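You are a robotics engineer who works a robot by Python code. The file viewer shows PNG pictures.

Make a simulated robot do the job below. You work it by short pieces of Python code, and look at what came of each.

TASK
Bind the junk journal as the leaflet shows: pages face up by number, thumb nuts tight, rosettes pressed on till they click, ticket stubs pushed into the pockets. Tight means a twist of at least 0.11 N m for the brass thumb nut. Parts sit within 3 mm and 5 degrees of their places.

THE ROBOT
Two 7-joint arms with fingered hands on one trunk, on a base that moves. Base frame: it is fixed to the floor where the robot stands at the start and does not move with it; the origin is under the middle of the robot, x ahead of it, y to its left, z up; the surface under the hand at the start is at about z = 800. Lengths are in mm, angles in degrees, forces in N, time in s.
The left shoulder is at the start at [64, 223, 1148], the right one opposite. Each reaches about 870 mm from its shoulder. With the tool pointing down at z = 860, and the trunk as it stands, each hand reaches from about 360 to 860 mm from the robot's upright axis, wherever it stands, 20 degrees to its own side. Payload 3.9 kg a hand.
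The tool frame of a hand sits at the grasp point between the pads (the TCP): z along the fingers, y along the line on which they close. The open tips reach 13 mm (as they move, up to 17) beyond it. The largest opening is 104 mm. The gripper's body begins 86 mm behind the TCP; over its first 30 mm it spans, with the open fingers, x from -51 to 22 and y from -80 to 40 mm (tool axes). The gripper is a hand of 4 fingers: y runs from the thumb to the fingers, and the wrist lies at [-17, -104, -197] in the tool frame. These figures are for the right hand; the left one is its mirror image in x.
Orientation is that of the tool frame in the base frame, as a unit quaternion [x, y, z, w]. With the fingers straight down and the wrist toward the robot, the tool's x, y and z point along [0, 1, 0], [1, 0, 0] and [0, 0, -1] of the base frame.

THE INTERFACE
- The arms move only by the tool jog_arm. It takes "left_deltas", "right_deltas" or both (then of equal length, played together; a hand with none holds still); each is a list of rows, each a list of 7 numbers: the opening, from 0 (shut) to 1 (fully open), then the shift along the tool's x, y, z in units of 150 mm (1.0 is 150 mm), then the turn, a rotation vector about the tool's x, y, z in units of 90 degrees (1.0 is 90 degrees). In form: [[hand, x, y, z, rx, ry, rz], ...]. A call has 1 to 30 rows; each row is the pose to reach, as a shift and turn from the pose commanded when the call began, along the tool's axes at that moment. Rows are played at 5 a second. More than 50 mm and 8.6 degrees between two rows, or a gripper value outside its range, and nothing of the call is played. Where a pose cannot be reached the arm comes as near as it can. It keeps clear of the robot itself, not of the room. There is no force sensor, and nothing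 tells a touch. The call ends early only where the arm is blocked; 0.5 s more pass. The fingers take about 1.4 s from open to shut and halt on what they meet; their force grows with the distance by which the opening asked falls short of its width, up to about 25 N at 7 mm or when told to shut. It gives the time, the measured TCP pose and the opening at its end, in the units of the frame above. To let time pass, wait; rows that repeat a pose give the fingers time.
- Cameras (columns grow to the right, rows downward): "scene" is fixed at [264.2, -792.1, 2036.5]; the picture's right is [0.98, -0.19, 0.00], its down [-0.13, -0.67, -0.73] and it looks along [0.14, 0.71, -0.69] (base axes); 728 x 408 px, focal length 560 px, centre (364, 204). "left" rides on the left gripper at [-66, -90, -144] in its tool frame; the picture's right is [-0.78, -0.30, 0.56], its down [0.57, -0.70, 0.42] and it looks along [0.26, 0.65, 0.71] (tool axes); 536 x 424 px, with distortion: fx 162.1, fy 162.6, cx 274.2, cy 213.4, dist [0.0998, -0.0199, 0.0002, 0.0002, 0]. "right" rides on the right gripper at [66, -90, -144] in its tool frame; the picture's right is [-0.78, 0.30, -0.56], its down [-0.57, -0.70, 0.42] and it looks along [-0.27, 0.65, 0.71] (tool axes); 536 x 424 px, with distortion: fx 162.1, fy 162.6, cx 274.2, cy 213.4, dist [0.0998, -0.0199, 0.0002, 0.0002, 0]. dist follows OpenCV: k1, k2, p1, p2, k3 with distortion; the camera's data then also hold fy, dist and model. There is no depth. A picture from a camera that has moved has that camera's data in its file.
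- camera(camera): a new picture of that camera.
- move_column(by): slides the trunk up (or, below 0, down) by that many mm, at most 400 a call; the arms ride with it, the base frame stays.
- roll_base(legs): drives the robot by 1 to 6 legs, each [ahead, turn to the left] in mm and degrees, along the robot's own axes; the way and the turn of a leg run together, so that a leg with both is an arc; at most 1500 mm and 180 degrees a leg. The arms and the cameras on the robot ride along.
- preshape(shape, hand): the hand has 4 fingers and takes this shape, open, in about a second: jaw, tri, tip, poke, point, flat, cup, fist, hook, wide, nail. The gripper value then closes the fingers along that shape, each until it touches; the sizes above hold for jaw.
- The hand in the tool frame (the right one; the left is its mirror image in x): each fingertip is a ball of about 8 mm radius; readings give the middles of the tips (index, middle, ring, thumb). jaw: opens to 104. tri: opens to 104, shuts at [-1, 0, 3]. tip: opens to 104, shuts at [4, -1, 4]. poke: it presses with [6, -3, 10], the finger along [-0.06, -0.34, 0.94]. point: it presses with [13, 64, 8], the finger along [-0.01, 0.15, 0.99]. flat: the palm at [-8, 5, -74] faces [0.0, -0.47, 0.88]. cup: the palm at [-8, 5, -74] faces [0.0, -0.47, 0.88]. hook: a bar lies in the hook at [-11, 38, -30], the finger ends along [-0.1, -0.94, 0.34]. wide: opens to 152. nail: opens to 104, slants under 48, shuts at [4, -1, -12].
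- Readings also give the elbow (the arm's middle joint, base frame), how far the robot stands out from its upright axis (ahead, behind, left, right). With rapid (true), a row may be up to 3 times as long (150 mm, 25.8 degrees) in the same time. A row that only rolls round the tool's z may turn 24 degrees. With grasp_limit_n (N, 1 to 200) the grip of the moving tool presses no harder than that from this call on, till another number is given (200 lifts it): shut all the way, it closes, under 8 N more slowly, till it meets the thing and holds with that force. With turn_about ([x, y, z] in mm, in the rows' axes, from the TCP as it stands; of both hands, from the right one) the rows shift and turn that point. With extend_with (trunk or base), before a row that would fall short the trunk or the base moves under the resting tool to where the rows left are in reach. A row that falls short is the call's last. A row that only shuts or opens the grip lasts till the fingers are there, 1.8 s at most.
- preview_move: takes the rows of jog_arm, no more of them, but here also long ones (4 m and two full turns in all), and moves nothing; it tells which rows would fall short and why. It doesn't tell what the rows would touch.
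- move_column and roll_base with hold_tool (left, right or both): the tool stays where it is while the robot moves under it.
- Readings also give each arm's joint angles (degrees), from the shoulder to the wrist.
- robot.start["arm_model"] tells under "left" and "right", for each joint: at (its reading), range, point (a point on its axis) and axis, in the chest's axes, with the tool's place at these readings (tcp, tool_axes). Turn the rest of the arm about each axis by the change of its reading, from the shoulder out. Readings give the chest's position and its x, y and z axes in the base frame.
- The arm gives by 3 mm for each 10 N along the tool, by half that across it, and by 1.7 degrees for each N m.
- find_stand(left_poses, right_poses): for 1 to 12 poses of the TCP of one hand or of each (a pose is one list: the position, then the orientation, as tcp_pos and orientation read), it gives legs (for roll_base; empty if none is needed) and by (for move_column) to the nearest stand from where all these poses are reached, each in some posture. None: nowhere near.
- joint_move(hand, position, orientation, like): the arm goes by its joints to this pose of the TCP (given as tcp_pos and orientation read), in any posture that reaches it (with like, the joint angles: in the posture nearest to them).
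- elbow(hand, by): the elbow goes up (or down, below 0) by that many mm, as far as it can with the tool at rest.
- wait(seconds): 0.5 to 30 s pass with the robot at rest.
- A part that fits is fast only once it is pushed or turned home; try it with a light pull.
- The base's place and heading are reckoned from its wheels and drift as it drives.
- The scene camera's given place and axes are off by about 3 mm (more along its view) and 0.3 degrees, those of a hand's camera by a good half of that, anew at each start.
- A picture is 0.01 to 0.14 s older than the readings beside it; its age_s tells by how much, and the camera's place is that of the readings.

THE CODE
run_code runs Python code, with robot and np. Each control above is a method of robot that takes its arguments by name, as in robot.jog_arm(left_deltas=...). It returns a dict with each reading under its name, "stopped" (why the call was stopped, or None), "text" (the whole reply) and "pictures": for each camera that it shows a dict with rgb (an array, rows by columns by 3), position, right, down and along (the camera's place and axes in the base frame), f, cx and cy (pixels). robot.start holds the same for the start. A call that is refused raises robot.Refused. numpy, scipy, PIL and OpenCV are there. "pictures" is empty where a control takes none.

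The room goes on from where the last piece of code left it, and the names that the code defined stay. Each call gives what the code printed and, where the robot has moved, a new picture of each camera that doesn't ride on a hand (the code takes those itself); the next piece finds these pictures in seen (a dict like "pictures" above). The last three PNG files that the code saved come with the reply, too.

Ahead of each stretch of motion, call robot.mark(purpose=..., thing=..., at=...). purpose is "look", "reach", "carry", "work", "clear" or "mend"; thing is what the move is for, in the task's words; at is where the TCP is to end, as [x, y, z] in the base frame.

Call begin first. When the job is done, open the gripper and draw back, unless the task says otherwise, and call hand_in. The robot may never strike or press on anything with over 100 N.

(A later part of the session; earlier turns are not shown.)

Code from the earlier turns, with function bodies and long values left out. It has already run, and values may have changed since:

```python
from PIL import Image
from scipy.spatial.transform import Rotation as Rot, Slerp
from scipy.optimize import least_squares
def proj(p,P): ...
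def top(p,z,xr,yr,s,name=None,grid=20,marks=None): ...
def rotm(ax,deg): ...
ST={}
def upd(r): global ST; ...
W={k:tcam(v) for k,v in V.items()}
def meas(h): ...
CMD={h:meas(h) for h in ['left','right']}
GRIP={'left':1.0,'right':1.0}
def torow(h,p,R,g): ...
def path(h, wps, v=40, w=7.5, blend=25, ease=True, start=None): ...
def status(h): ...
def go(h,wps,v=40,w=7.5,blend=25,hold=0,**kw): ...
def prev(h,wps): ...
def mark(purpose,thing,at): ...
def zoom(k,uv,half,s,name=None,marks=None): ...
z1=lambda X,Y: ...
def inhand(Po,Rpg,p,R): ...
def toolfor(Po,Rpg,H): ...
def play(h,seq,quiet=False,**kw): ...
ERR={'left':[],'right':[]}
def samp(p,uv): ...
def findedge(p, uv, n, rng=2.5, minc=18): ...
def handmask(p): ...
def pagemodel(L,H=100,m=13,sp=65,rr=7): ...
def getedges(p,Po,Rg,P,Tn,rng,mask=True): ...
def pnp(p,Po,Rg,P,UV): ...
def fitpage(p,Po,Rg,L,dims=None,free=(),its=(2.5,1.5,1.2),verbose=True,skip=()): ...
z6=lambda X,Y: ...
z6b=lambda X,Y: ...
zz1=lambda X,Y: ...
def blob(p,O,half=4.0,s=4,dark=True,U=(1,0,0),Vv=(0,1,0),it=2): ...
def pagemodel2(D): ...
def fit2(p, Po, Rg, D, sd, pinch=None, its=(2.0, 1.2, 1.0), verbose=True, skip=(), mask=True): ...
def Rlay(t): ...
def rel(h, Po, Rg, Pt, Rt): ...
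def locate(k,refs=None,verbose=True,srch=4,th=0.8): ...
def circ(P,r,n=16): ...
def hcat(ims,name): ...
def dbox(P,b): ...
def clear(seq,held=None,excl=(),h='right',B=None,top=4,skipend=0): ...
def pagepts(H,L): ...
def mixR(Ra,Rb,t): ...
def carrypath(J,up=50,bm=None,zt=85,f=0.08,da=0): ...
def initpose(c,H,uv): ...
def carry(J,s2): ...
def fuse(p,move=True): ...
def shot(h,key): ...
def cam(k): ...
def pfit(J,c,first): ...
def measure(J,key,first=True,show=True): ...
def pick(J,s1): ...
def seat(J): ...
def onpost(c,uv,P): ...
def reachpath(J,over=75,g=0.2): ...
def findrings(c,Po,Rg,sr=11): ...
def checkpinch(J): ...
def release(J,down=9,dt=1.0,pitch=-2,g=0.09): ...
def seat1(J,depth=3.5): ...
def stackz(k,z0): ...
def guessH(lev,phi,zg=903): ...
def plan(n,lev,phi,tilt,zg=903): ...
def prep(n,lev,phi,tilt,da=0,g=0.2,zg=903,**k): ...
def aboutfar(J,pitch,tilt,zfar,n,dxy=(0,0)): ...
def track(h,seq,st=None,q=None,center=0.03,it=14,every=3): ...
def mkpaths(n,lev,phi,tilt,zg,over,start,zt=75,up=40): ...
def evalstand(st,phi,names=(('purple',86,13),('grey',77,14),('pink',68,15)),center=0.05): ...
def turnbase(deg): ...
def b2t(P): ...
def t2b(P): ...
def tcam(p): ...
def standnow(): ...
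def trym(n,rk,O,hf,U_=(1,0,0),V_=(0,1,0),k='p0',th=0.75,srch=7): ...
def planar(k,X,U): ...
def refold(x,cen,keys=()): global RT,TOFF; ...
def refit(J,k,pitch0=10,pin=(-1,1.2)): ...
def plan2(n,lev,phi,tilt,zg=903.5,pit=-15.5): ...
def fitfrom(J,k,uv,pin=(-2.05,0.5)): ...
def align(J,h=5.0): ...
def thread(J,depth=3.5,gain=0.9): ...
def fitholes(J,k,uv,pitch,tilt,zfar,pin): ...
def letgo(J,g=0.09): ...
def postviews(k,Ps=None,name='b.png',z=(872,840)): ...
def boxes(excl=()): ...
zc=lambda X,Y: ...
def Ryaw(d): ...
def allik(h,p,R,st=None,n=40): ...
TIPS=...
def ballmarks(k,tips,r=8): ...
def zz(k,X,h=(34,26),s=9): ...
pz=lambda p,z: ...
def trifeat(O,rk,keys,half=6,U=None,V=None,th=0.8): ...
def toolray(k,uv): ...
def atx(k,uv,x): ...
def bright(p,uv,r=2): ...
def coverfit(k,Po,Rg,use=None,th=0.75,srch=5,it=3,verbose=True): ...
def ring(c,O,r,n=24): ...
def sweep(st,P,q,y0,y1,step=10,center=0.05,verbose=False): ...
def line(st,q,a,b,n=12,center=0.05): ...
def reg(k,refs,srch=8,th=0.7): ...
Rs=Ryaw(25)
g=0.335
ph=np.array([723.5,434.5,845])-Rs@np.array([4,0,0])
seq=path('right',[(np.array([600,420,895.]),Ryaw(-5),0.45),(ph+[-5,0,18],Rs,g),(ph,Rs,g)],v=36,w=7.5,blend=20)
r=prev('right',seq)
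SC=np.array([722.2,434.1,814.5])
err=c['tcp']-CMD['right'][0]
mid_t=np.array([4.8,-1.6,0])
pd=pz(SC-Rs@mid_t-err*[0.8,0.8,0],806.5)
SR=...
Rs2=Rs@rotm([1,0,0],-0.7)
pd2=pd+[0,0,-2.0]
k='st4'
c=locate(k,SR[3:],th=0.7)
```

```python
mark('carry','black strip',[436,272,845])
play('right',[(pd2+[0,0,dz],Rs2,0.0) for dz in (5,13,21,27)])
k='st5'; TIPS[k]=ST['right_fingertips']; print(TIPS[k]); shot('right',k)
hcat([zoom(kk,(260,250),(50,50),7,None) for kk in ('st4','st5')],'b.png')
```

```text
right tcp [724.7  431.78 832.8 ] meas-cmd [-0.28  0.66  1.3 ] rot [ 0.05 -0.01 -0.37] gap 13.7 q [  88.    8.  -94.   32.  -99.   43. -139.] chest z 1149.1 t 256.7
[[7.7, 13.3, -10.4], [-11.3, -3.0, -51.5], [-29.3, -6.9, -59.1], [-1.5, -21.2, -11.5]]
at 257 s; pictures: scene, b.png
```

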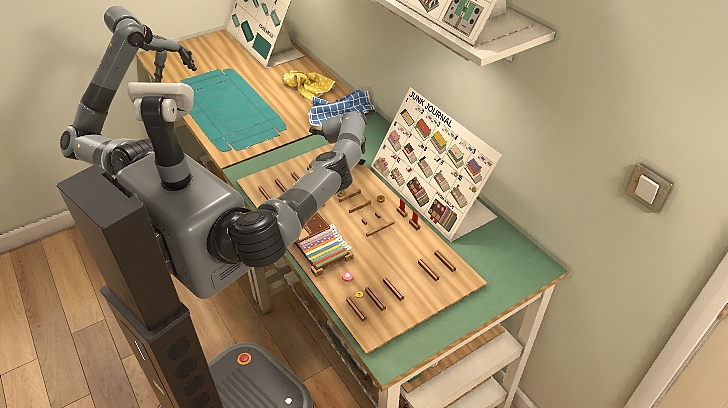

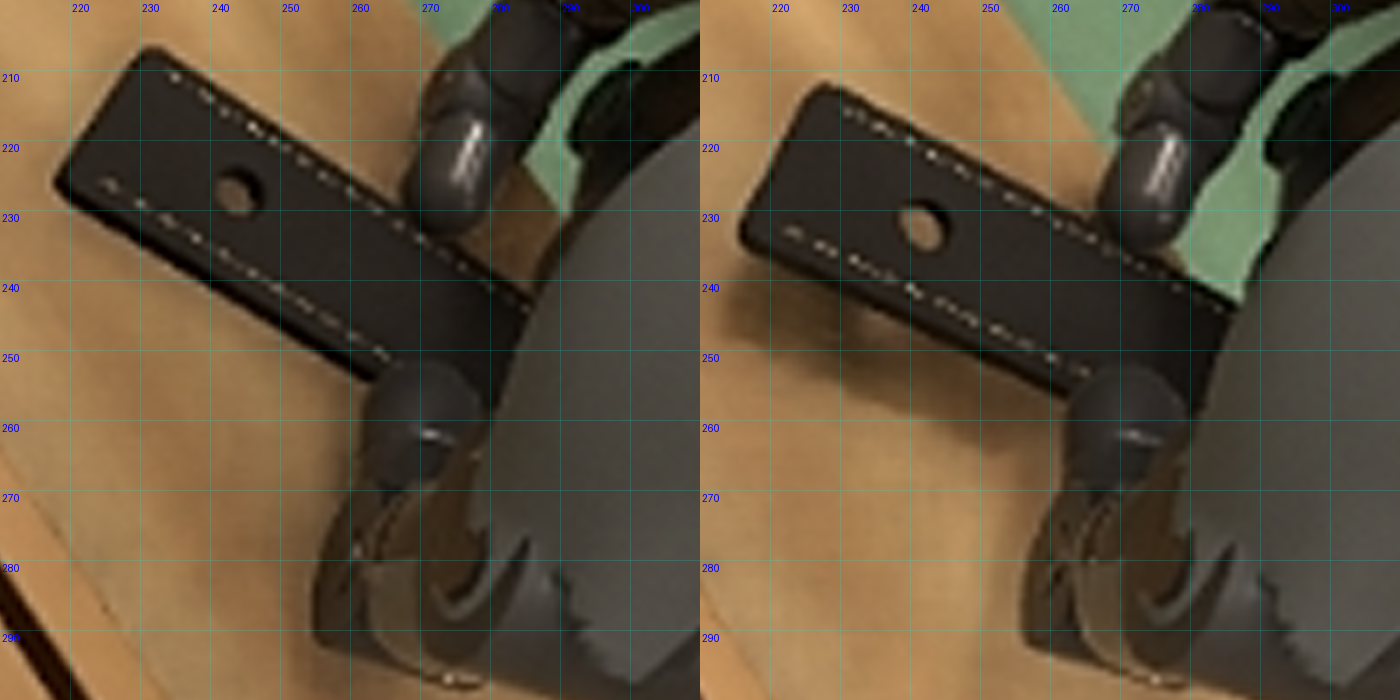

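```python
def stripmodel(d):
    L,w,t,rh=d
    P=[];T=[]
    for x in np.arange(-14,L-4,2.): P.append([x,w,0]);T.append([1,0,0])          # far top edge
    for x in np.arange(-2,L-4,2.): P.append([x,-w,-t]);T.append([1,0,0])         # near bottom edge
    for y in np.arange(-w+3,w-2.9,1.5): P.append([L,y,-t*0.5]);T.append([0,1,0])  # end
    return np.array(P),np.array(T,float)
def stripobs(k,Po,Rg,d,rng=2.0,skip=None):
    c=cam(k); P,T=stripmodel(d); X=P@Rg.T+Po; uv=proj(c,X); dd=proj(c,X+0.1*T@Rg.T)-uv; dd/=np.linalg.norm(dd,axis=1)[:,None]; N=np.c_[-dd[:,1],dd[:,0]]
    tips=TIPS.get(k,TIPS['st5']); tuv=[proj(c,c['tcp']+c['R']@np.array(t)) for t in (tips[0],tips[3])]
    I=[];U=[]
    for i in range(len(P)):
        if np.linalg.norm(uv[i]-tuv[0])<11 or np.linalg.norm(uv[i]-tuv[1])<13 or uv[i,0]>283-(uv[i,1]-243)*0.4: continue
        f=findedge(c,uv[i],N[i],rng,minc=25)
        if f: I.append(i);U.append(f[0])
    return np.array(I),np.array(U),N[np.array(I)]
def holeuv(k,uv0,r=5):
    g=cam(k)['rgb'].astype(float).mean(2); u,v=int(round(uv0[0])),int(round(uv0[1])); yy,xx=np.mgrid[-r:r+1,-r:r+1]; w=g[v-r:v+r+1,u-r:u+r+1]
    w=np.clip(w-(0.6*np.percentile(w,25)+0.4*w.max()),0,None)*(np.hypot(xx,yy)<=r); w=np.minimum(w,0.6*w.max())
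    return np.array([u+(w*xx).sum()/w.sum(),v+(w*yy).sum()/w.sum()])
def stripfit(k,Po,Rg,d,free=False,hole=True,prior=(3,3,1.5,2,3,6),it=3,rng=3):
    c=cam(k); P0,R0=Po.copy(),Rg.copy(); d=np.array(d,float)
    for i in range(it):
        I,U,N=stripobs(k,Po,Rg,d,rng); rng=1.5
        hu=holeuv(k,proj(c,Po+Rg@np.array([33,0,-d[2]/2]))) if hole else None
        def un(x): return P0+R0@x[:3],R0@Rot.from_rotvec(np.radians(x[3:6])).as_matrix(),d+(x[6:] if free else 0)
        def f(x):
            p,R,dd=un(x); P,_=stripmodel(d); P=P[I].copy()
            P[:,1]*=np.where(np.abs(np.abs(P[:,1])-d[1])<1e-6,dd[1]/d[1],1); P[:,0]+=np.where(P[:,0]==d[0],dd[0]-d[0],0); P[:,2]*=dd[2]/d[2]
            e=((proj(c,P@R.T+p)-U)*N).sum(1)/0.15; e=np.sign(e)*np.sqrt(2*np.log1p(e*e/2))
            if hole: e=np.r_[e,(proj(c,p+R@np.array([33,0,-dd[2]/2]))-hu)/0.1]
            return np.r_[e,x[:6]/np.array(prior),x[6:]/2]
        s=least_squares(f,np.zeros(10)); Po,Rg,dn=un(s.x)
        if free: d=dn
    C=np.linalg.inv(s.jac.T@s.jac)
    print(k,len(I),'x',s.x[:6],'sd',np.sqrt(np.diag(C))[:6],'rms',np.sqrt(np.mean(s.fun[:len(I)]**2))*0.15,'d',d)
    return Po,Rg,d
RS0=rotm([0,0,1],115)   # strip x toward the visible hole; y must point to the far edge
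RS0=np.c_[RS0[:,0],-RS0[:,1],RS0[:,2]]  # mirrored frame: only used for points
ds=np.array([55,12,3,3.5])
for kk in ('st1','st2','st3'):
    Ps,Rs_,ds=stripfit(kk,SC,RS0,ds,free=True,prior=(3,3,0.1,0.05,0.05,3)); print(Ps,np.degrees(np.arctan2(Rs_[1,0],Rs_[0,0])))
c4=cam('st4'); c5=cam('st5')
H4=inhand(Ps,Rs_,c4['tcp'],c4['R']); print(H4)
Pg5=c5['tcp']+c5['R']@(H4[0]+[0,-2,0]); Rg5=rotm([0,0,1],6)@c5['R']@H4[1]
P5,R5_,_=stripfit('st5',Pg5,Rg5,ds,rng=4); H5=inhand(P5,R5_,c5['tcp'],c5['R']); print(H5)
zoom('st5',(255,240),(50,40),9,'b.png',marks=proj(c5,stripmodel(ds)[0]@R5_.T+P5))
```

```text
st1 74 x [-0.26  0.37  0.    0.    0.    0.02] sd [0.17 0.35 0.1  0.05 0.05 0.08] rms 0.05485449252553817 d [55.47 12.57  6.22  3.5 ]
[722.64 434.02 814.5 ] 114.98089435345572
st2 70 x [-0.06  0.1   0.   -0.   -0.    0.15] sd [0.18 0.39 0.1  0.05 0.05 0.09] rms 0.03777622314018841 d [55.24 12.83  4.8   3.5 ]
[722.32 434.09 814.5 ] 114.85489095246616
st3 69 x [-0.09  0.4   0.    0.   -0.    0.12] sd [0.18 0.41 0.1  0.05 0.05 0.09] rms 0.04989042748364993 d [55.37 12.65  5.46  3.5 ]
[722.6  434.19 814.5 ] 114.87619491391867
(array([ 3.69, -1.82, -6.93]), array([[ 1.  ,  0.  ,  0.  ],
       [-0.  ,  1.  ,  0.02],
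       [ 0.  ,  0.02, -1.  ]]))
st5 58 x [-0.58  0.16 -0.97  0.13  1.06  0.06] sd [0.08 0.31 0.61 0.78 0.55 0.32] rms 0.06628181142143874 d [55.37 12.65  5.46  3.5 ]
(array([ 3.13, -3.61, -5.96]), array([[ 0.99,  0.11,  0.02],
       [-0.11,  0.99,  0.01],
       [ 0.02,  0.02, -1.  ]]))
at 257 s; pictures: b.png
```

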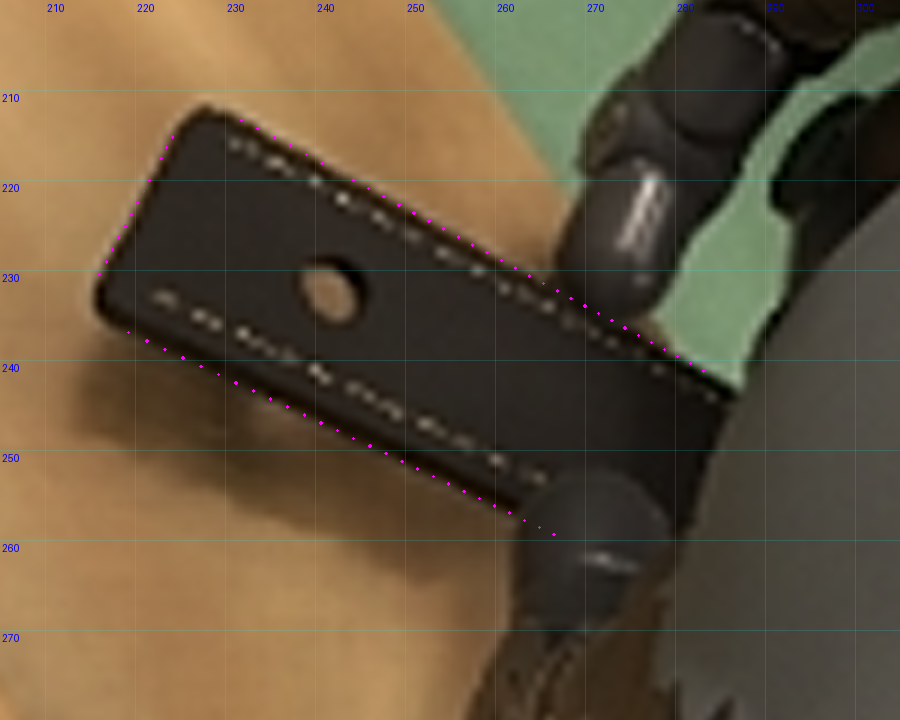

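```python
def stripfit2(k,Po,Rg,**kw): return stripfit(k,Po,Rg,ds,**kw)[:2]
ds=np.array([55.3,13.2,3.3,3.5])
Ps,Rs_=stripfit2('st3',SC,RS0,prior=(3,3,0.1,0.05,0.05,3)); print(Ps)
P5,R5_=stripfit2('st5',P5,R5_,prior=(3,3,1,1,2,6)); H5=inhand(P5,R5_,c5['tcp'],c5['R']); print(H5)
RST=np.diag([1.,-1,1])
pt,Rt_=toolfor([440.6,272.0,873],RST,H5); print(pt)
p0=CMD['right'][0]
seq=path('right',[(p0+[-15,-8,35],Rs2,0),(np.array([560,340,888.]),mixR(Rs2,Rt_,0.55),0),(pt+[8,3,16],Rt_,0),(pt,Rt_,0)],v=28,w=7.5,blend=15)
r=prev('right',seq); assert 'every row' in r['text']; print(len(seq))
play('right',seq)
k='st6'; TIPS[k]=ST['right_fingertips']; print(TIPS[k]); shot('right',k); c=cam(k)
Image.fromarray(W[k]['rgb'].astype(np.uint8)).resize((1072,848),Image.LANCZOS).save('a.png')
zoom(k,(255,255),(60,60),8,'b.png',marks=proj(c,stripmodel(ds)[0]@(c['R']@H5[1]).T+c['tcp']+c['R']@H5[0]))
```

```text
st3 70 x [ 0.03 -0.2   0.02  0.01 -0.    0.11] sd [0.04 0.08 0.09 0.05 0.05 0.09] rms 0.051977870526626536 d [55.3 13.2  3.3  3.5]
[722.   434.04 814.52]
st5 58 x [ 0.12 -0.18 -0.6   0.11 -0.15 -0.1 ] sd [0.07 0.28 0.52 0.52 0.52 0.3 ] rms 0.08134342609431448 d [55.3 13.2  3.3  3.5]
(array([ 3.22, -3.81, -5.36]), array([[ 0.99,  0.11,  0.02],
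       [-0.11,  0.99,  0.01],
       [ 0.02,  0.01, -1.  ]]))
[437.08 268.48 867.63]
every row is in reach
right fingertips at the last pose, as now bent (base frame): [[314.0, 404.0, 879.0], [291.0, 414.0, 919.0], [271.0, 413.0, 927.0], [296.0, 434.0, 880.0]]
19
right tcp [438.   269.52 868.7 ] meas-cmd [0.92 1.04 1.07] rot [-0.04  0.01 -0.08] gap 13.8 q [ 100.   18. -102.   82.  -70.  101.    8.] chest z 1144.7 t 261.2
[[7.7, 13.3, -10.4], [-10.6, -3.1, -55.6], [-29.8, -6.8, -63.1], [-1.5, -21.2, -11.5]]
at 261 s; pictures: scene, a.png, b.png
```

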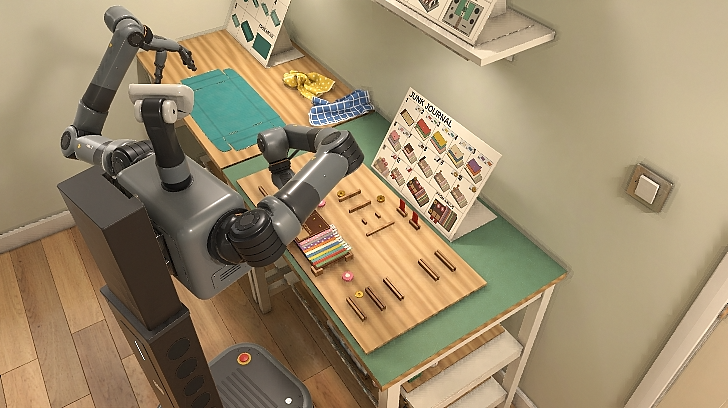

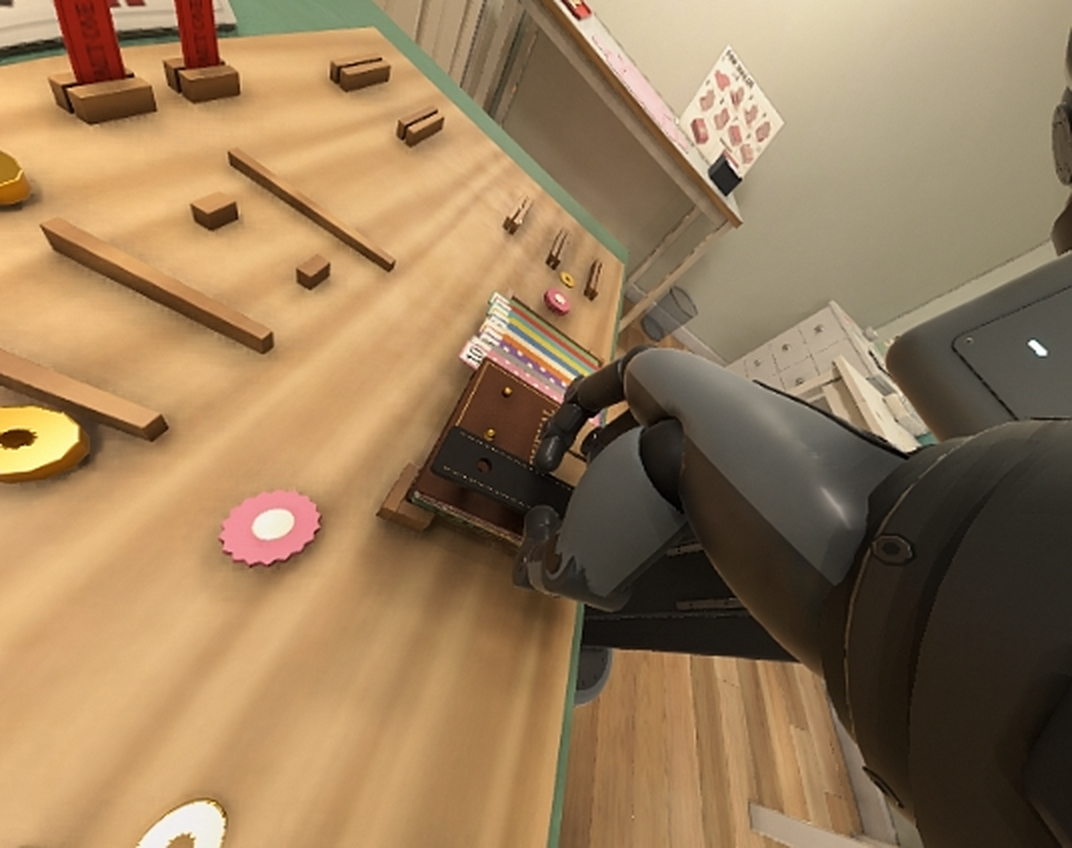

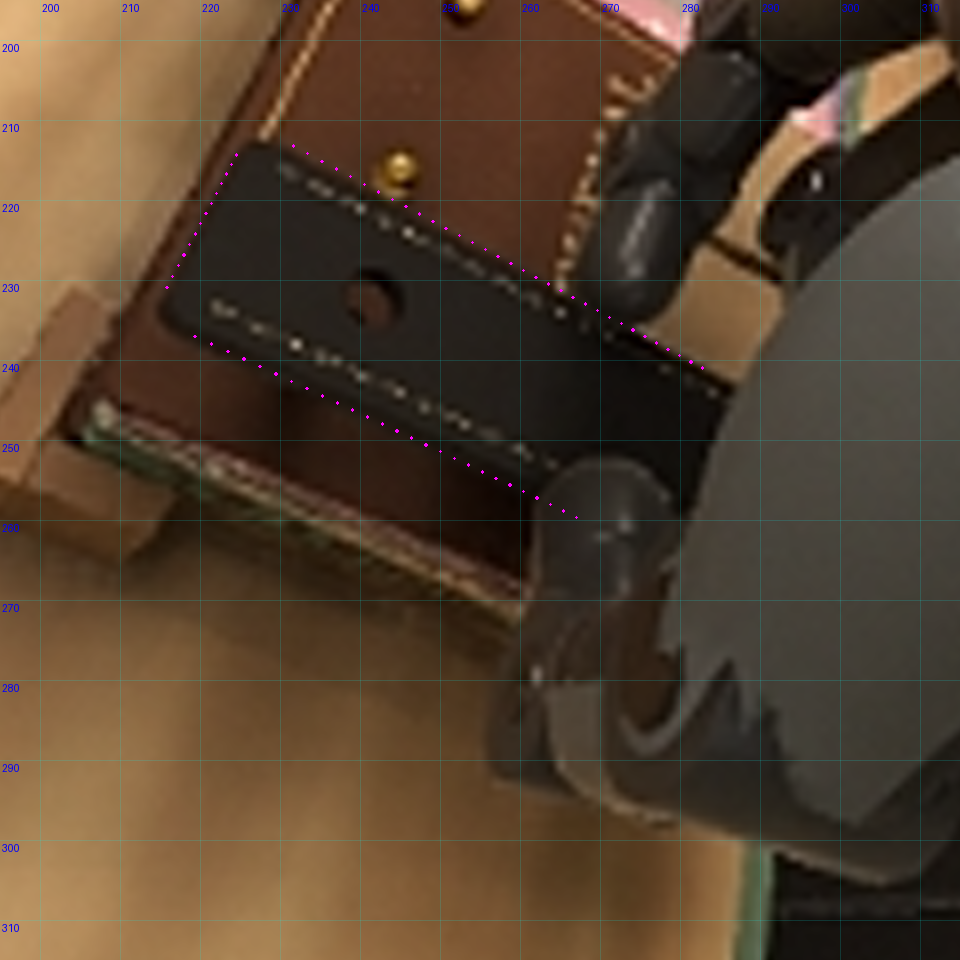

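```python
RB=[('ros','cv30',[537.3,313,823.6],10),('jig','cv30',[500,291,828],7),('jigb','cv30',[481,290,828],5),('rail','cv30',[594,233,821.5],7),('railb','cv30',[670,233,821.5],7),('rail2','cv30',[594,294,821.5],7),('tab','cv30',[502,184,844.5],7),('rail0','cv30',[583,121,821.5],8),('blk','cv30',[607,170,824],12),('blk2','cv30',[657,170,824],12)]
c=locate('cv32',RB,th=0.7); print(c['tcp']-W['cv32']['cmd'][0])
hcat([top(cam('cv32'),847,(420,505),(170,295),7,None,5)],'a.png')
postviews('cv32',[np.array([474,271.9,863.3])],'b.png',z=(872,838))
X,U=reg('st6',RB,srch=5); x,cen=planar('st6',X,U)
```

```text
locate [ 0.1   0.52 -0.59  0.05 -0.   -0.03] {'ros': (-0.03, -0.03), 'jig': (0.06, -0.05), 'jigb': (-0.08, 0.13), 'rail': (-0.03, 0.05), 'railb': (-0.18, -0.43), 'rail2': (0.13, -0.03), 'tab': (0.02, -0.25), 'rail0': (0.06, 0.06), 'blk': (-0.14, 0.26), 'blk2': (0.11, 0.06)}
[-1.19  1.69 -0.41]
u [-0.94  0.33  0.  ] elev 69.6
ros 1.0 [0.1 0.6] | jig 0.9 [0.4 0.5] | jigb 0.86 [4.  0.1] | rail 0.97 [0.9 0.3] | rail2 0.94 [0.5 0.8] | tab 0.91 [-0.3  0.2] | rail0 0.99 [0.9 0.2] | blk 0.99 [0.9 0.4] | blk2 0.99 [0.8 0.6] | 
planar [-0.54  0.28 -0.12 -0.03  0.02 -0.27  0.02  0.02 -0.01] dp [-0.15 -0.65 -0.27  0.02  0.02 -0.13] 0.39300118819770563
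at 261 s; pictures: a.png, b.png
```

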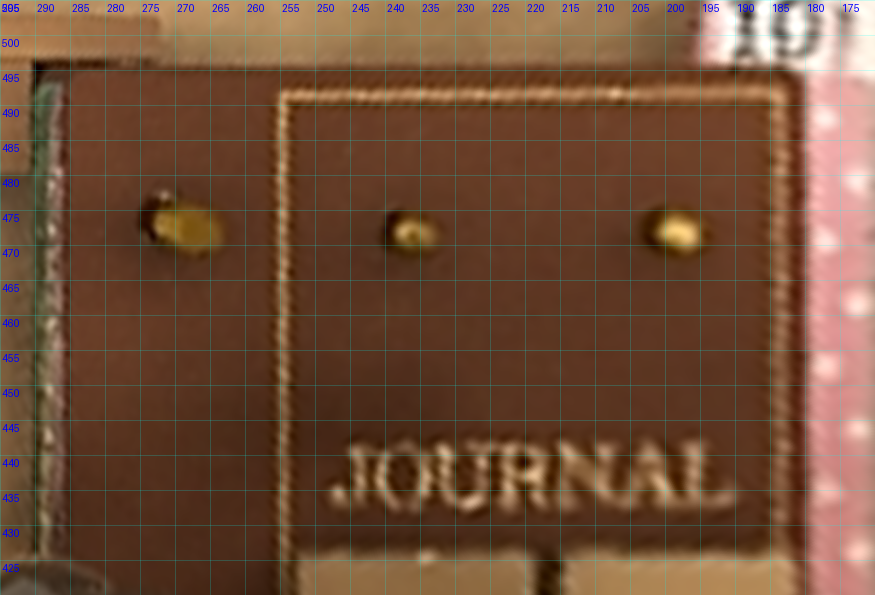

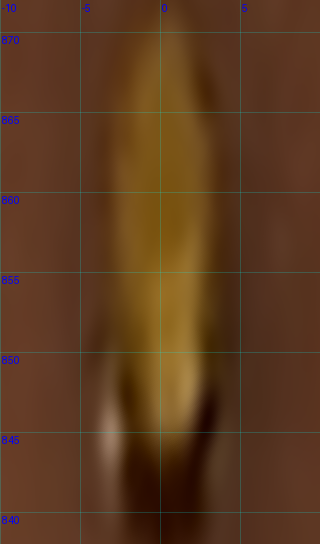

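```python
RB=[r_ for r_ in RB if r_[0]!='jigb']
c=locate('st6',RB,th=0.7)
P6=c['tcp']+c['R']@H5[0]; R6=c['R']@H5[1]; print(P6,R6[:,0],P6+33*R6[:,0])
RST=rotm([0,0,1],0.05)@np.diag([1.,-1,1])
pn,Rn=rel('right',P6,R6,[440.9,272.05,867.8],RST)
go('right',[(pn,Rn,0)],v=3,hold=1)
k='st7'; TIPS[k]=ST['right_fingertips']; shot('right',k); c=locate(k,RB,th=0.7)
P7=c['tcp']+c['R']@H5[0]; R7=c['R']@H5[1]; print(P7,R7[:,0],P7+33*R7[:,0])
p=dict(c); p['rgb']=np.clip(255*(c['rgb']/255.)**0.5,0,255)
hcat([top(p,863.3,(463,485),(259,281),24,None,2),zoom(p,(255,240),(50,35),7,None,marks=proj(c,stripmodel(ds)[0]@R7.T+P7))],'a.png')
```

```text
locate [-0.16 -0.65 -0.31  0.01  0.01 -0.13] {'ros': (-0.33, -0.0), 'jig': (0.09, 0.02), 'rail': (0.05, 0.32), 'rail2': (0.01, -0.06), 'tab': (-0.53, -0.3), 'rail0': (-0.05, 0.04), 'blk': (0.1, 0.16), 'blk2': (-0.02, -0.12)}
[440.49 271.7  873.49] [ 1. -0. -0.] [473.49 271.58 873.44]
right tcp [437.87 269.47 863.8 ] meas-cmd [0.36 0.65 1.86] rot [ 0.01  0.2  -0.23] gap 13.8 q [ 100.   18. -102.   82.  -70.  100.    8.] chest z 1144.7 t 262.1
locate [-0.07 -0.3  -0.82 -0.01 -0.01 -0.22] {'ros': (-0.28, -0.03), 'jig': (0.01, 0.13), 'rail': (-0.03, 0.32), 'rail2': (0.14, -0.05), 'tab': (-0.47, -0.29), 'rail0': (0.03, 0.1), 'blk': (0.09, 0.03), 'blk2': (-0.02, -0.15)}
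[440.48 272.43 867.98] [ 1. -0. -0.] [473.48 272.32 867.9 ]
at 262 s; pictures: scene, a.png
```

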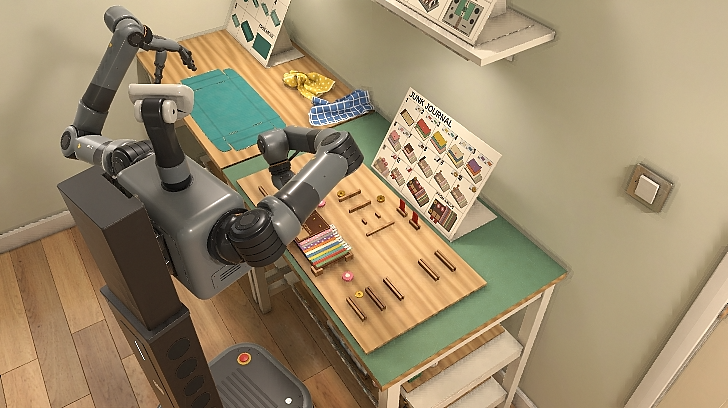

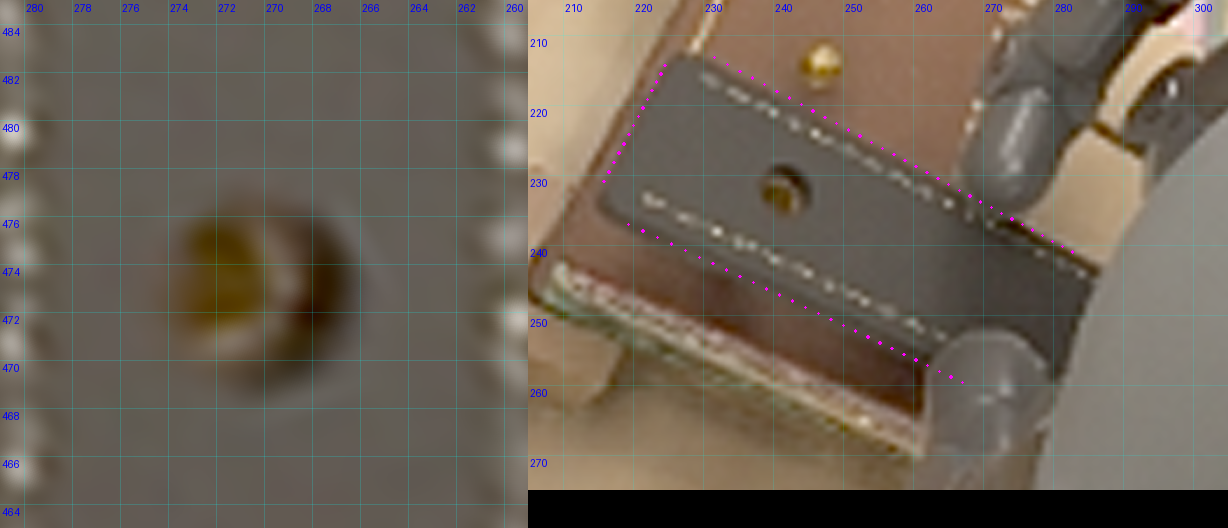

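```python
pn,Rn=rel('right',P7,R7,[440.85,272.2,860.0],RST)
go('right',[(pn+[0,0,7.5],Rn,0),(pn,Rn,0)],v=2,blend=0)
k='st8'; TIPS[k]=ST['right_fingertips']; shot('right',k); c=locate(k,RB,th=0.7)
P8=c['tcp']+c['R']@H5[0]; R8=c['R']@H5[1]; print(P8,R8[:,0],P8+33*R8[:,0],TIPS[k])
p=dict(c); p['rgb']=np.clip(255*(c['rgb']/255.)**0.5,0,255)
zoom(p,(255,240),(50,35),9,'a.png',marks=proj(c,stripmodel(ds)[0]@R8.T+P8))
s=shot('scene','s_st8'); zoom(s,(312,222),(30,25),14,'b.png')
```

```text
right tcp [438.33 268.74 856.  ] meas-cmd [0.42 0.15 2.06] rot [0.42 0.24 0.02] gap 0.0 q [  99.   18. -103.   82.  -71.   99.    8.] chest z 1144.7 t 263.8
locate [ 0.26 -0.31 -0.51 -0.02 -0.03 -0.18] {'ros': (-0.05, 0.03), 'jig': (-0.03, 0.13), 'rail': (-0.06, 0.4), 'rail2': (0.39, -0.07), 'tab': (-0.41, -0.2), 'rail0': (-0.03, 0.07), 'blk': (0.09, -0.01), 'blk2': (0.03, -0.16)}
[441.56 272.29 860.2 ] [1.   0.01 0.  ] [474.56 272.46 860.24] [[7.2, 4.5, -11.4], [-10.8, -2.9, -45.8], [-29.3, -7.0, -54.4], [1.6, -9.9, -13.1]]
at 264 s; pictures: scene, a.png, b.png
```

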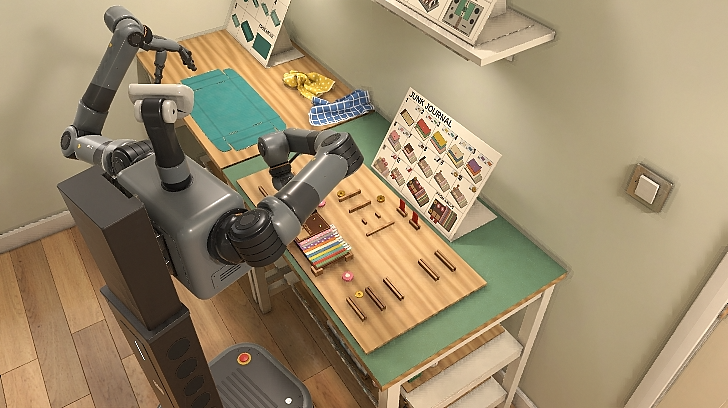

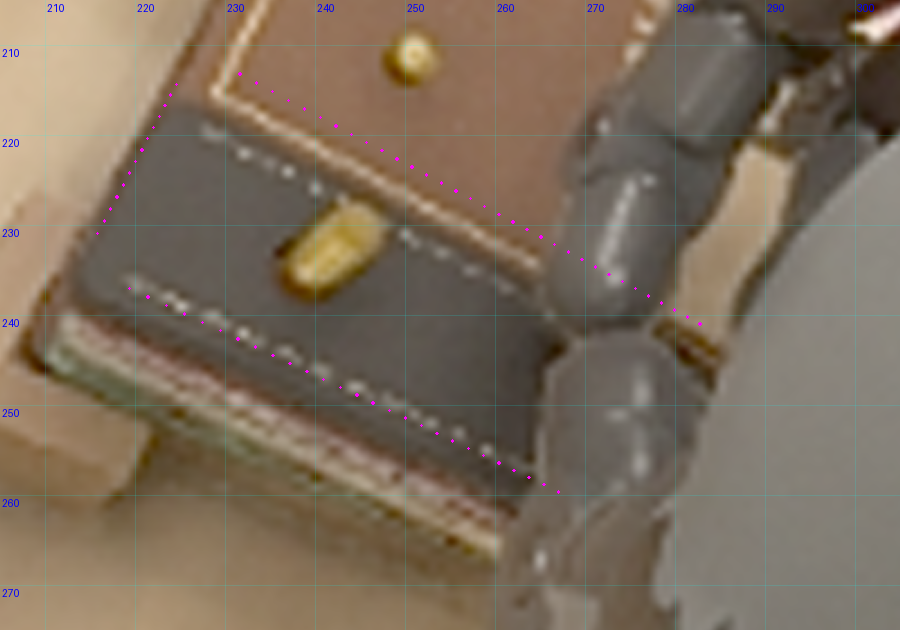

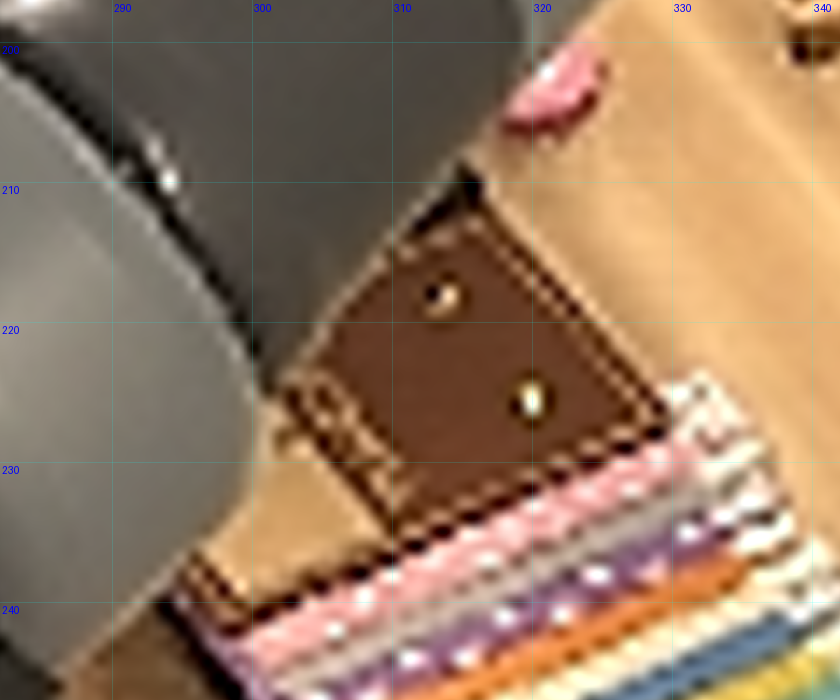

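```python
WA=np.array([502.0,402.0,813.0]); Rw=Ryaw(-90)@rotm([1,0,0],-0.7); gw=0.315
p0,R0_=CMD['right']
ph=pz(WA-Rw@mid_t,832)
mark('reach','washer',pz(ph,806))
seq=path('right',[(p0+[0,3,30],R0_,0.15),(pz(ph,868)+[-8,-25,0],Rw,gw),(ph,Rw,gw)],v=26,blend=14)
play('right',seq[:3],quiet=True); shot('right','st9')
play('right',seq[3:])
k='wa1'; TIPS[k]=ST['right_fingertips']; print(TIPS[k]); shot('right',k); c=cam(k)
zoom('st9',(255,255),(70,60),7,'a.png')
top(c,813,(470,540),(370,440),10,'c.png',5)
zoom(k,(255,250),(50,50),8,'b.png',marks=ballmarks(k,[TIPS[k][0],TIPS[k][3]]))
```

```text
TEXT: ["right hand out of reach, approached as far as the arm can: row 5 (row 5: the arm would meet the robot's body; short by 15.0 mm and 0.0 degrees)"]
right tcp [493.08 387.76 852.6 ] meas-cmd [ -4.12 -12.64  20.6 ] rot [-0.11  0.04 -0.15] gap 31.9 q [  99.  -10. -104.   34.  -73.  108.  -19.] chest z 1145.0 t 266.3
[[9.0, 23.1, -11.5], [-11.0, -3.8, -46.4], [-29.3, -7.0, -54.4], [-0.4, -25.0, -13.0]]
at 266 s; pictures: scene, a.png, c.png, b.png
```

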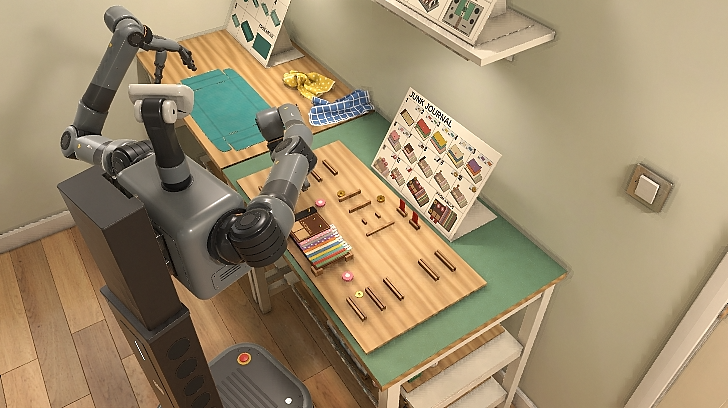

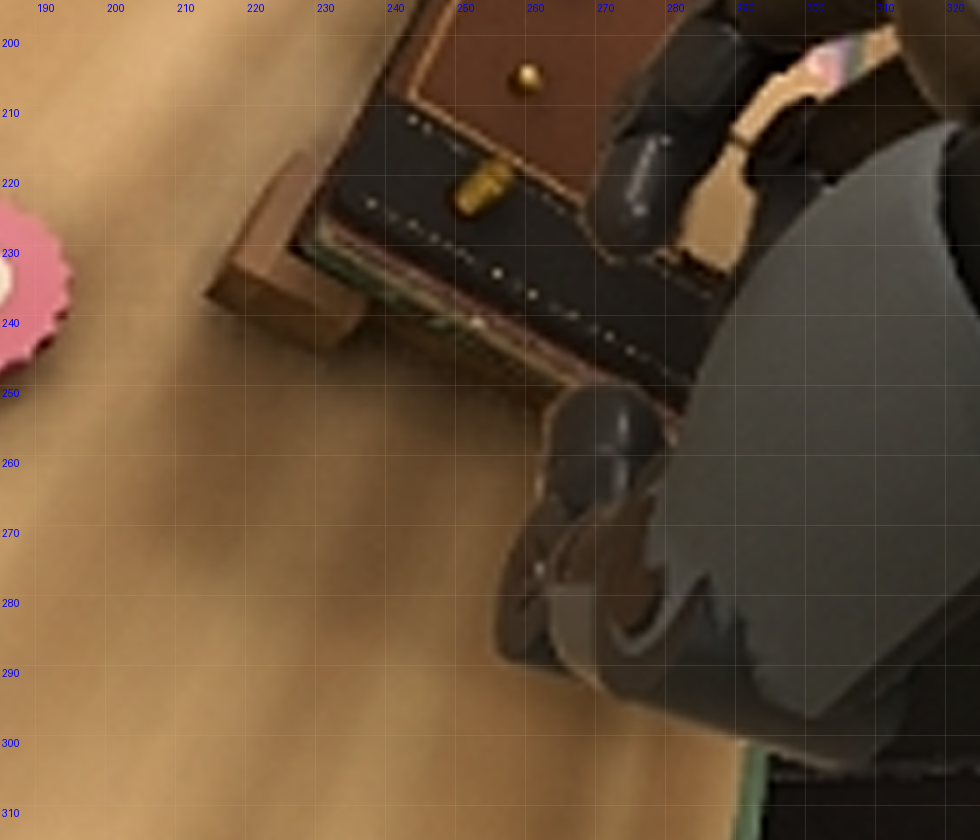

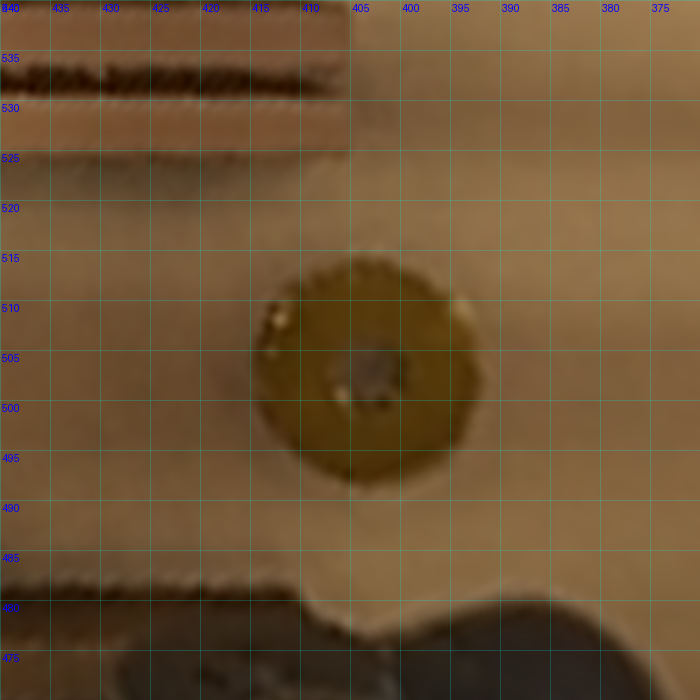

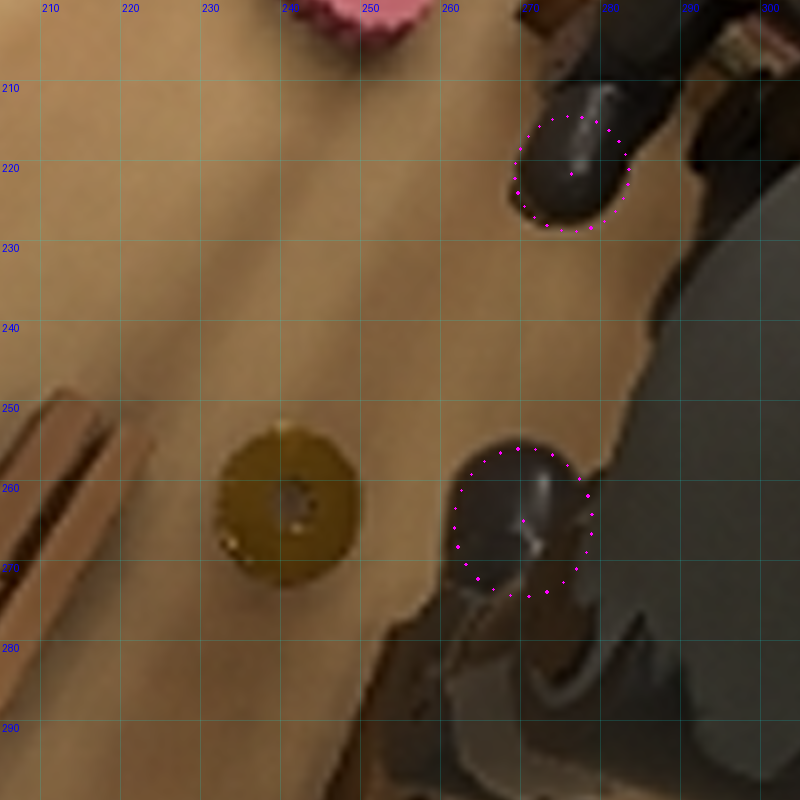

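```python
def play(h,seq,quiet=False,**kw):
    for i in range(0,len(seq),30):
        part=seq[i:i+30]
        r=upd(robot.jog_arm(**{h+'_deltas':[torow(h,*s) for s in part]},**kw))
        CMD[h]=(part[-1][0],part[-1][1]); GRIP[h]=part[-1][2]
        extra=[l for l in r['text'].split('\n') if not l.startswith(('clock','left_','right_','trunk travel','robot x','stands out','chest ')) and 'joints allow' not in l]
        if extra: print('TEXT:',extra)
        if r['stopped'] or 'out of reach' in r['text']:
            status(h); CMD[h]=meas(h); raise RuntimeError('stopped: '+str(r['stopped']))
    p,R=meas(h); ERR[h].append(np.r_[p-CMD[h][0],np.degrees(Rot.from_matrix(R@CMD[h][1].T).as_rotvec())])
    if not quiet: status(h)
    return r
def okseq(seq,h='right'):
    idx=np.unique(np.linspace(0,len(seq)-1,min(len(seq),30)).round().astype(int))
    r=robot.preview_move(**{h+'_deltas':[torow(h,*seq[i]) for i in idx]})
    ok='every row' in r['text']
    if not ok: print(r['text'][:500])
    return ok
def run(wps,v=30,w=7.5,blend=15,hold=0,h='right',**kw):
    seq=path(h,wps,v,w,blend); seq=seq+[seq[-1]]*hold
    assert okseq(seq,h); return play(h,seq,**kw)
m=meas('right'); c=cam('wa1'); CMD['right']=((m[0]+c['tcp'])/2-[0.3,0.5,1.0],Rw)
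WA=np.array([502.9,403.2,813.])
for y in (-85,-80,-75,-70,-65):
    R=Ryaw(y); p=pz(WA-R@mid_t,804); print(y,okseq([(pz(p,840),R,gw),(p,R,gw)]))
```

```text
right hand would fall short: row 1, 2 (row 1: the arm would meet the robot's body; short by 19.0 mm and 5.0 degrees; the last pose is in reach with the trunk moved by -50.0 mm; with extend_with the robot looks for a place from which the rows are in reach)
right fingertips at the last pose, as now bent (base frame): [[329.0, 544.0, 817.0], [299.0, 558.0, 851.0], [280.0, 552.0, 859.0], [299.0, 582.0, 818.0]]
-85 False
right hand would fall short: row 2 (row 2: the arm would meet the robot's body; short by 36.0 mm and 0.0 degrees; another posture of the arm reaches the last pose; with extend_with the robot looks for a place from which the rows are in reach)
right fingertips at the last pose, as now bent (base frame): [[330.0, 545.0, 817.0], [299.0, 557.0, 851.0], [282.0, 549.0, 859.0], [297.0, 581.0, 818.0]]
-80 False
right hand would fall short: row 2 (row 2: the arm would meet the robot's body; short by 12.0 mm and 0.0 degrees; another posture of the arm reaches the last pose; with extend_with the robot looks for a place from which the rows are in reach)
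right fingertips at the last pose, as now bent (base frame): [[332.0, 546.0, 817.0], [300.0, 556.0, 851.0], [283.0, 547.0, 859.0], [296.0, 579.0, 818.0]]
-75 False
-70 True
-65 True
at 266 s; pictures: scene
```

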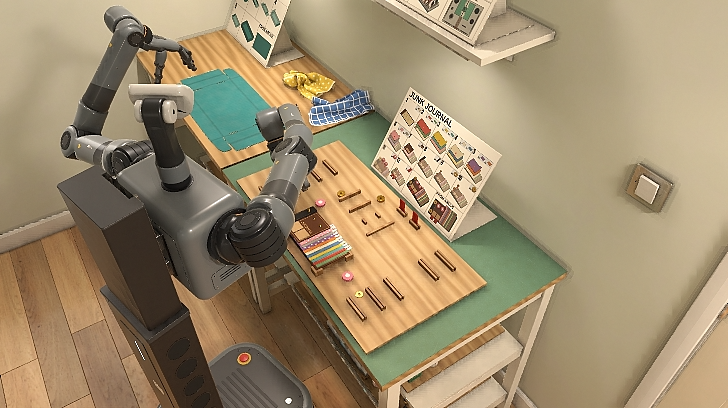

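```python
def ptext(wps,h='right'):
    r=robot.preview_move(**{h+'_deltas':[torow(h,np.asarray(p,float),R,0.3) for p,R in wps]}); return r['text'].split('\nright fingertips')[0][:420]
for P in ([474,272,858],[408,272,858]):
    P=np.array(P,float)
    for ys in (np.arange(-90,91,15),np.arange(-90,-265,-15)):
        print(P,ys[-1],ptext([(P-Ryaw(y)@np.array([3,0,0]),Ryaw(y)) for y in ys]))
print(atx('wa1',(259.5,283),9.5),atx('wa1',(259.5,283),11))
```

```text
[474. 272. 858.] 90 every row is in reach
[474. 272. 858.] -255 every row is in reach
[408. 272. 858.] 90 every row is in reach
[408. 272. 858.] -255 every row is in reach
[  9.5  -47.58 -24.72] [ 11.   -48.69 -27.91]
at 266 s; pictures: scene
```

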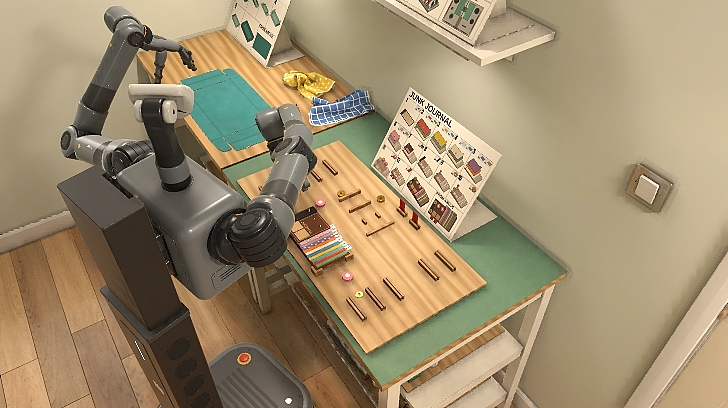

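```python
def column(by,hold=None):
    z0=standnow()[3]; b={h:meas(h) for h in CMD}
    r=upd(robot.move_column(by=by,**({'hold_tool':hold} if hold else {}))); dz=standnow()[3]-z0
    for h in CMD:
        if hold in (h,'both'): continue
        CMD[h]=(CMD[h][0]+[0,0,by],CMD[h][1])
    print('dz',dz); status('right')
mark('reach','washer',[498,402,805])
column(-28)
for y in (-90,-86,-82):
    R=Ryaw(y); p=pz(WA-R@mid_t,804); print(y,okseq([(pz(p,820),R,gw),(p,R,gw)]))
```

```text
dz -24.09999999999991
right tcp [490.48 387.21 824.8 ] meas-cmd [-2.    0.18  1.49] rot [ 0.12 -0.   -0.15] gap 31.9 q [  98.  -10. -104.   33.  -73.  108.  -19.] chest z 1120.9 t 267.3
right hand would fall short: row 1, 2 (row 1: the arm would meet the robot's body; short by 16.0 mm and 1.0 degrees; no clear posture reaches the last pose from here; it does with the base 100.0 mm ahead and 0.0 to the left; it does with the tool turned by [14.0, 6.0, 0.0] degrees about the base axes; with extend_with the robot looks for a place from which the rows are in reach)
right fingertips at the last pose, as now bent (base frame): [[327.0, 542.0, 817.0], [298.0, 560.0, 852.0], [279.0, 55
-90 False
right hand would fall short: row 1, 2 (row 1: the arm would meet the robot's body; short by 16.0 mm and 4.0 degrees; the last pose is in reach with the trunk moved by -50.0 mm; with extend_with the robot looks for a place from which the rows are in reach)
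right fingertips at the last pose, as now bent (base frame): [[328.0, 543.0, 817.0], [298.0, 559.0, 852.0], [280.0, 553.0, 860.0], [299.0, 582.0, 819.0]]
-86 False
right hand would fall short: row 2 (row 2: the arm would meet the robot's body; short by 14.0 mm and 0.0 degrees; the last pose is in reach with the trunk moved by -50.0 mm; with extend_with the robot looks for a place from which the rows are in reach)
right fingertips at the last pose, as now bent (base frame): [[329.0, 544.0, 817.0], [299.0, 558.0, 852.0], [281.0, 551.0, 860.0], [298.0, 581.0, 819.0]]
-82 False
at 267 s; pictures: scene
```

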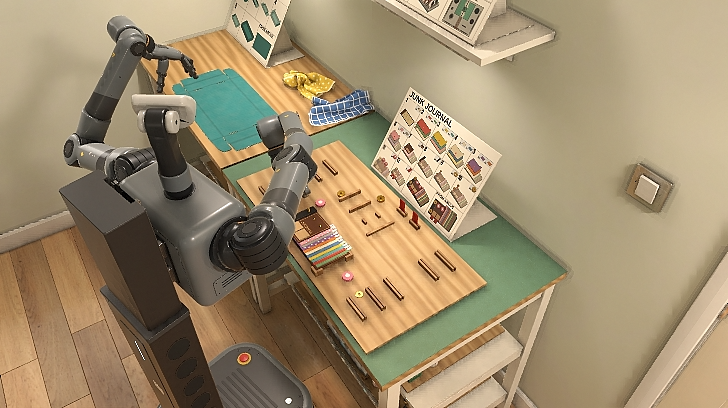

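```python
Rw=Ryaw(-84)@rotm([1,0,0],-0.7)
pw=pz(WA-Rw@mid_t,815)
seq=path('right',[(pw+[0,0,8],Rw,gw),(pw,Rw,gw)],v=9,blend=4); seq+=[seq[-1]]
play('right',seq,extend_with='trunk')
k='wa2'; TIPS[k]=ST['right_fingertips']; print(TIPS[k]); shot('right',k); c=cam(k)
top(c,813,(470,540),(370,440),10,'c.png',5)
zoom(k,(265,250),(50,50),8,'b.png',marks=ballmarks(k,[TIPS[k][0],TIPS[k][3]]))
print([np.round(c['tcp']+c['R']@np.array(t),1) for t in TIPS[k]])
print(okseq([(pw-[0,0,11],Rw,gw)]))
```

```text
TEXT: ['moved under the tool (ahead, left, up): [0.0, 0.0, -50.0]']
right tcp [498.74 402.09 815.6 ] meas-cmd [0.45 0.98 0.6 ] rot [ 0.36  0.12 -0.17] gap 31.9 q [ 98.  -9. -90.  32. -90. 114. -25.] chest z 1070.3 t 270.4
[[9.0, 23.1, -11.5], [-11.0, -3.8, -46.4], [-29.3, -7.0, -54.4], [-0.4, -25.0, -13.0]]
[array([509.6, 379.9, 827.7]), array([487. , 404.8, 862.4]), array([468.5, 406.1, 870.4]), array([495.4, 426.8, 828.9])]
True
at 270 s; pictures: scene, c.png, b.png
```

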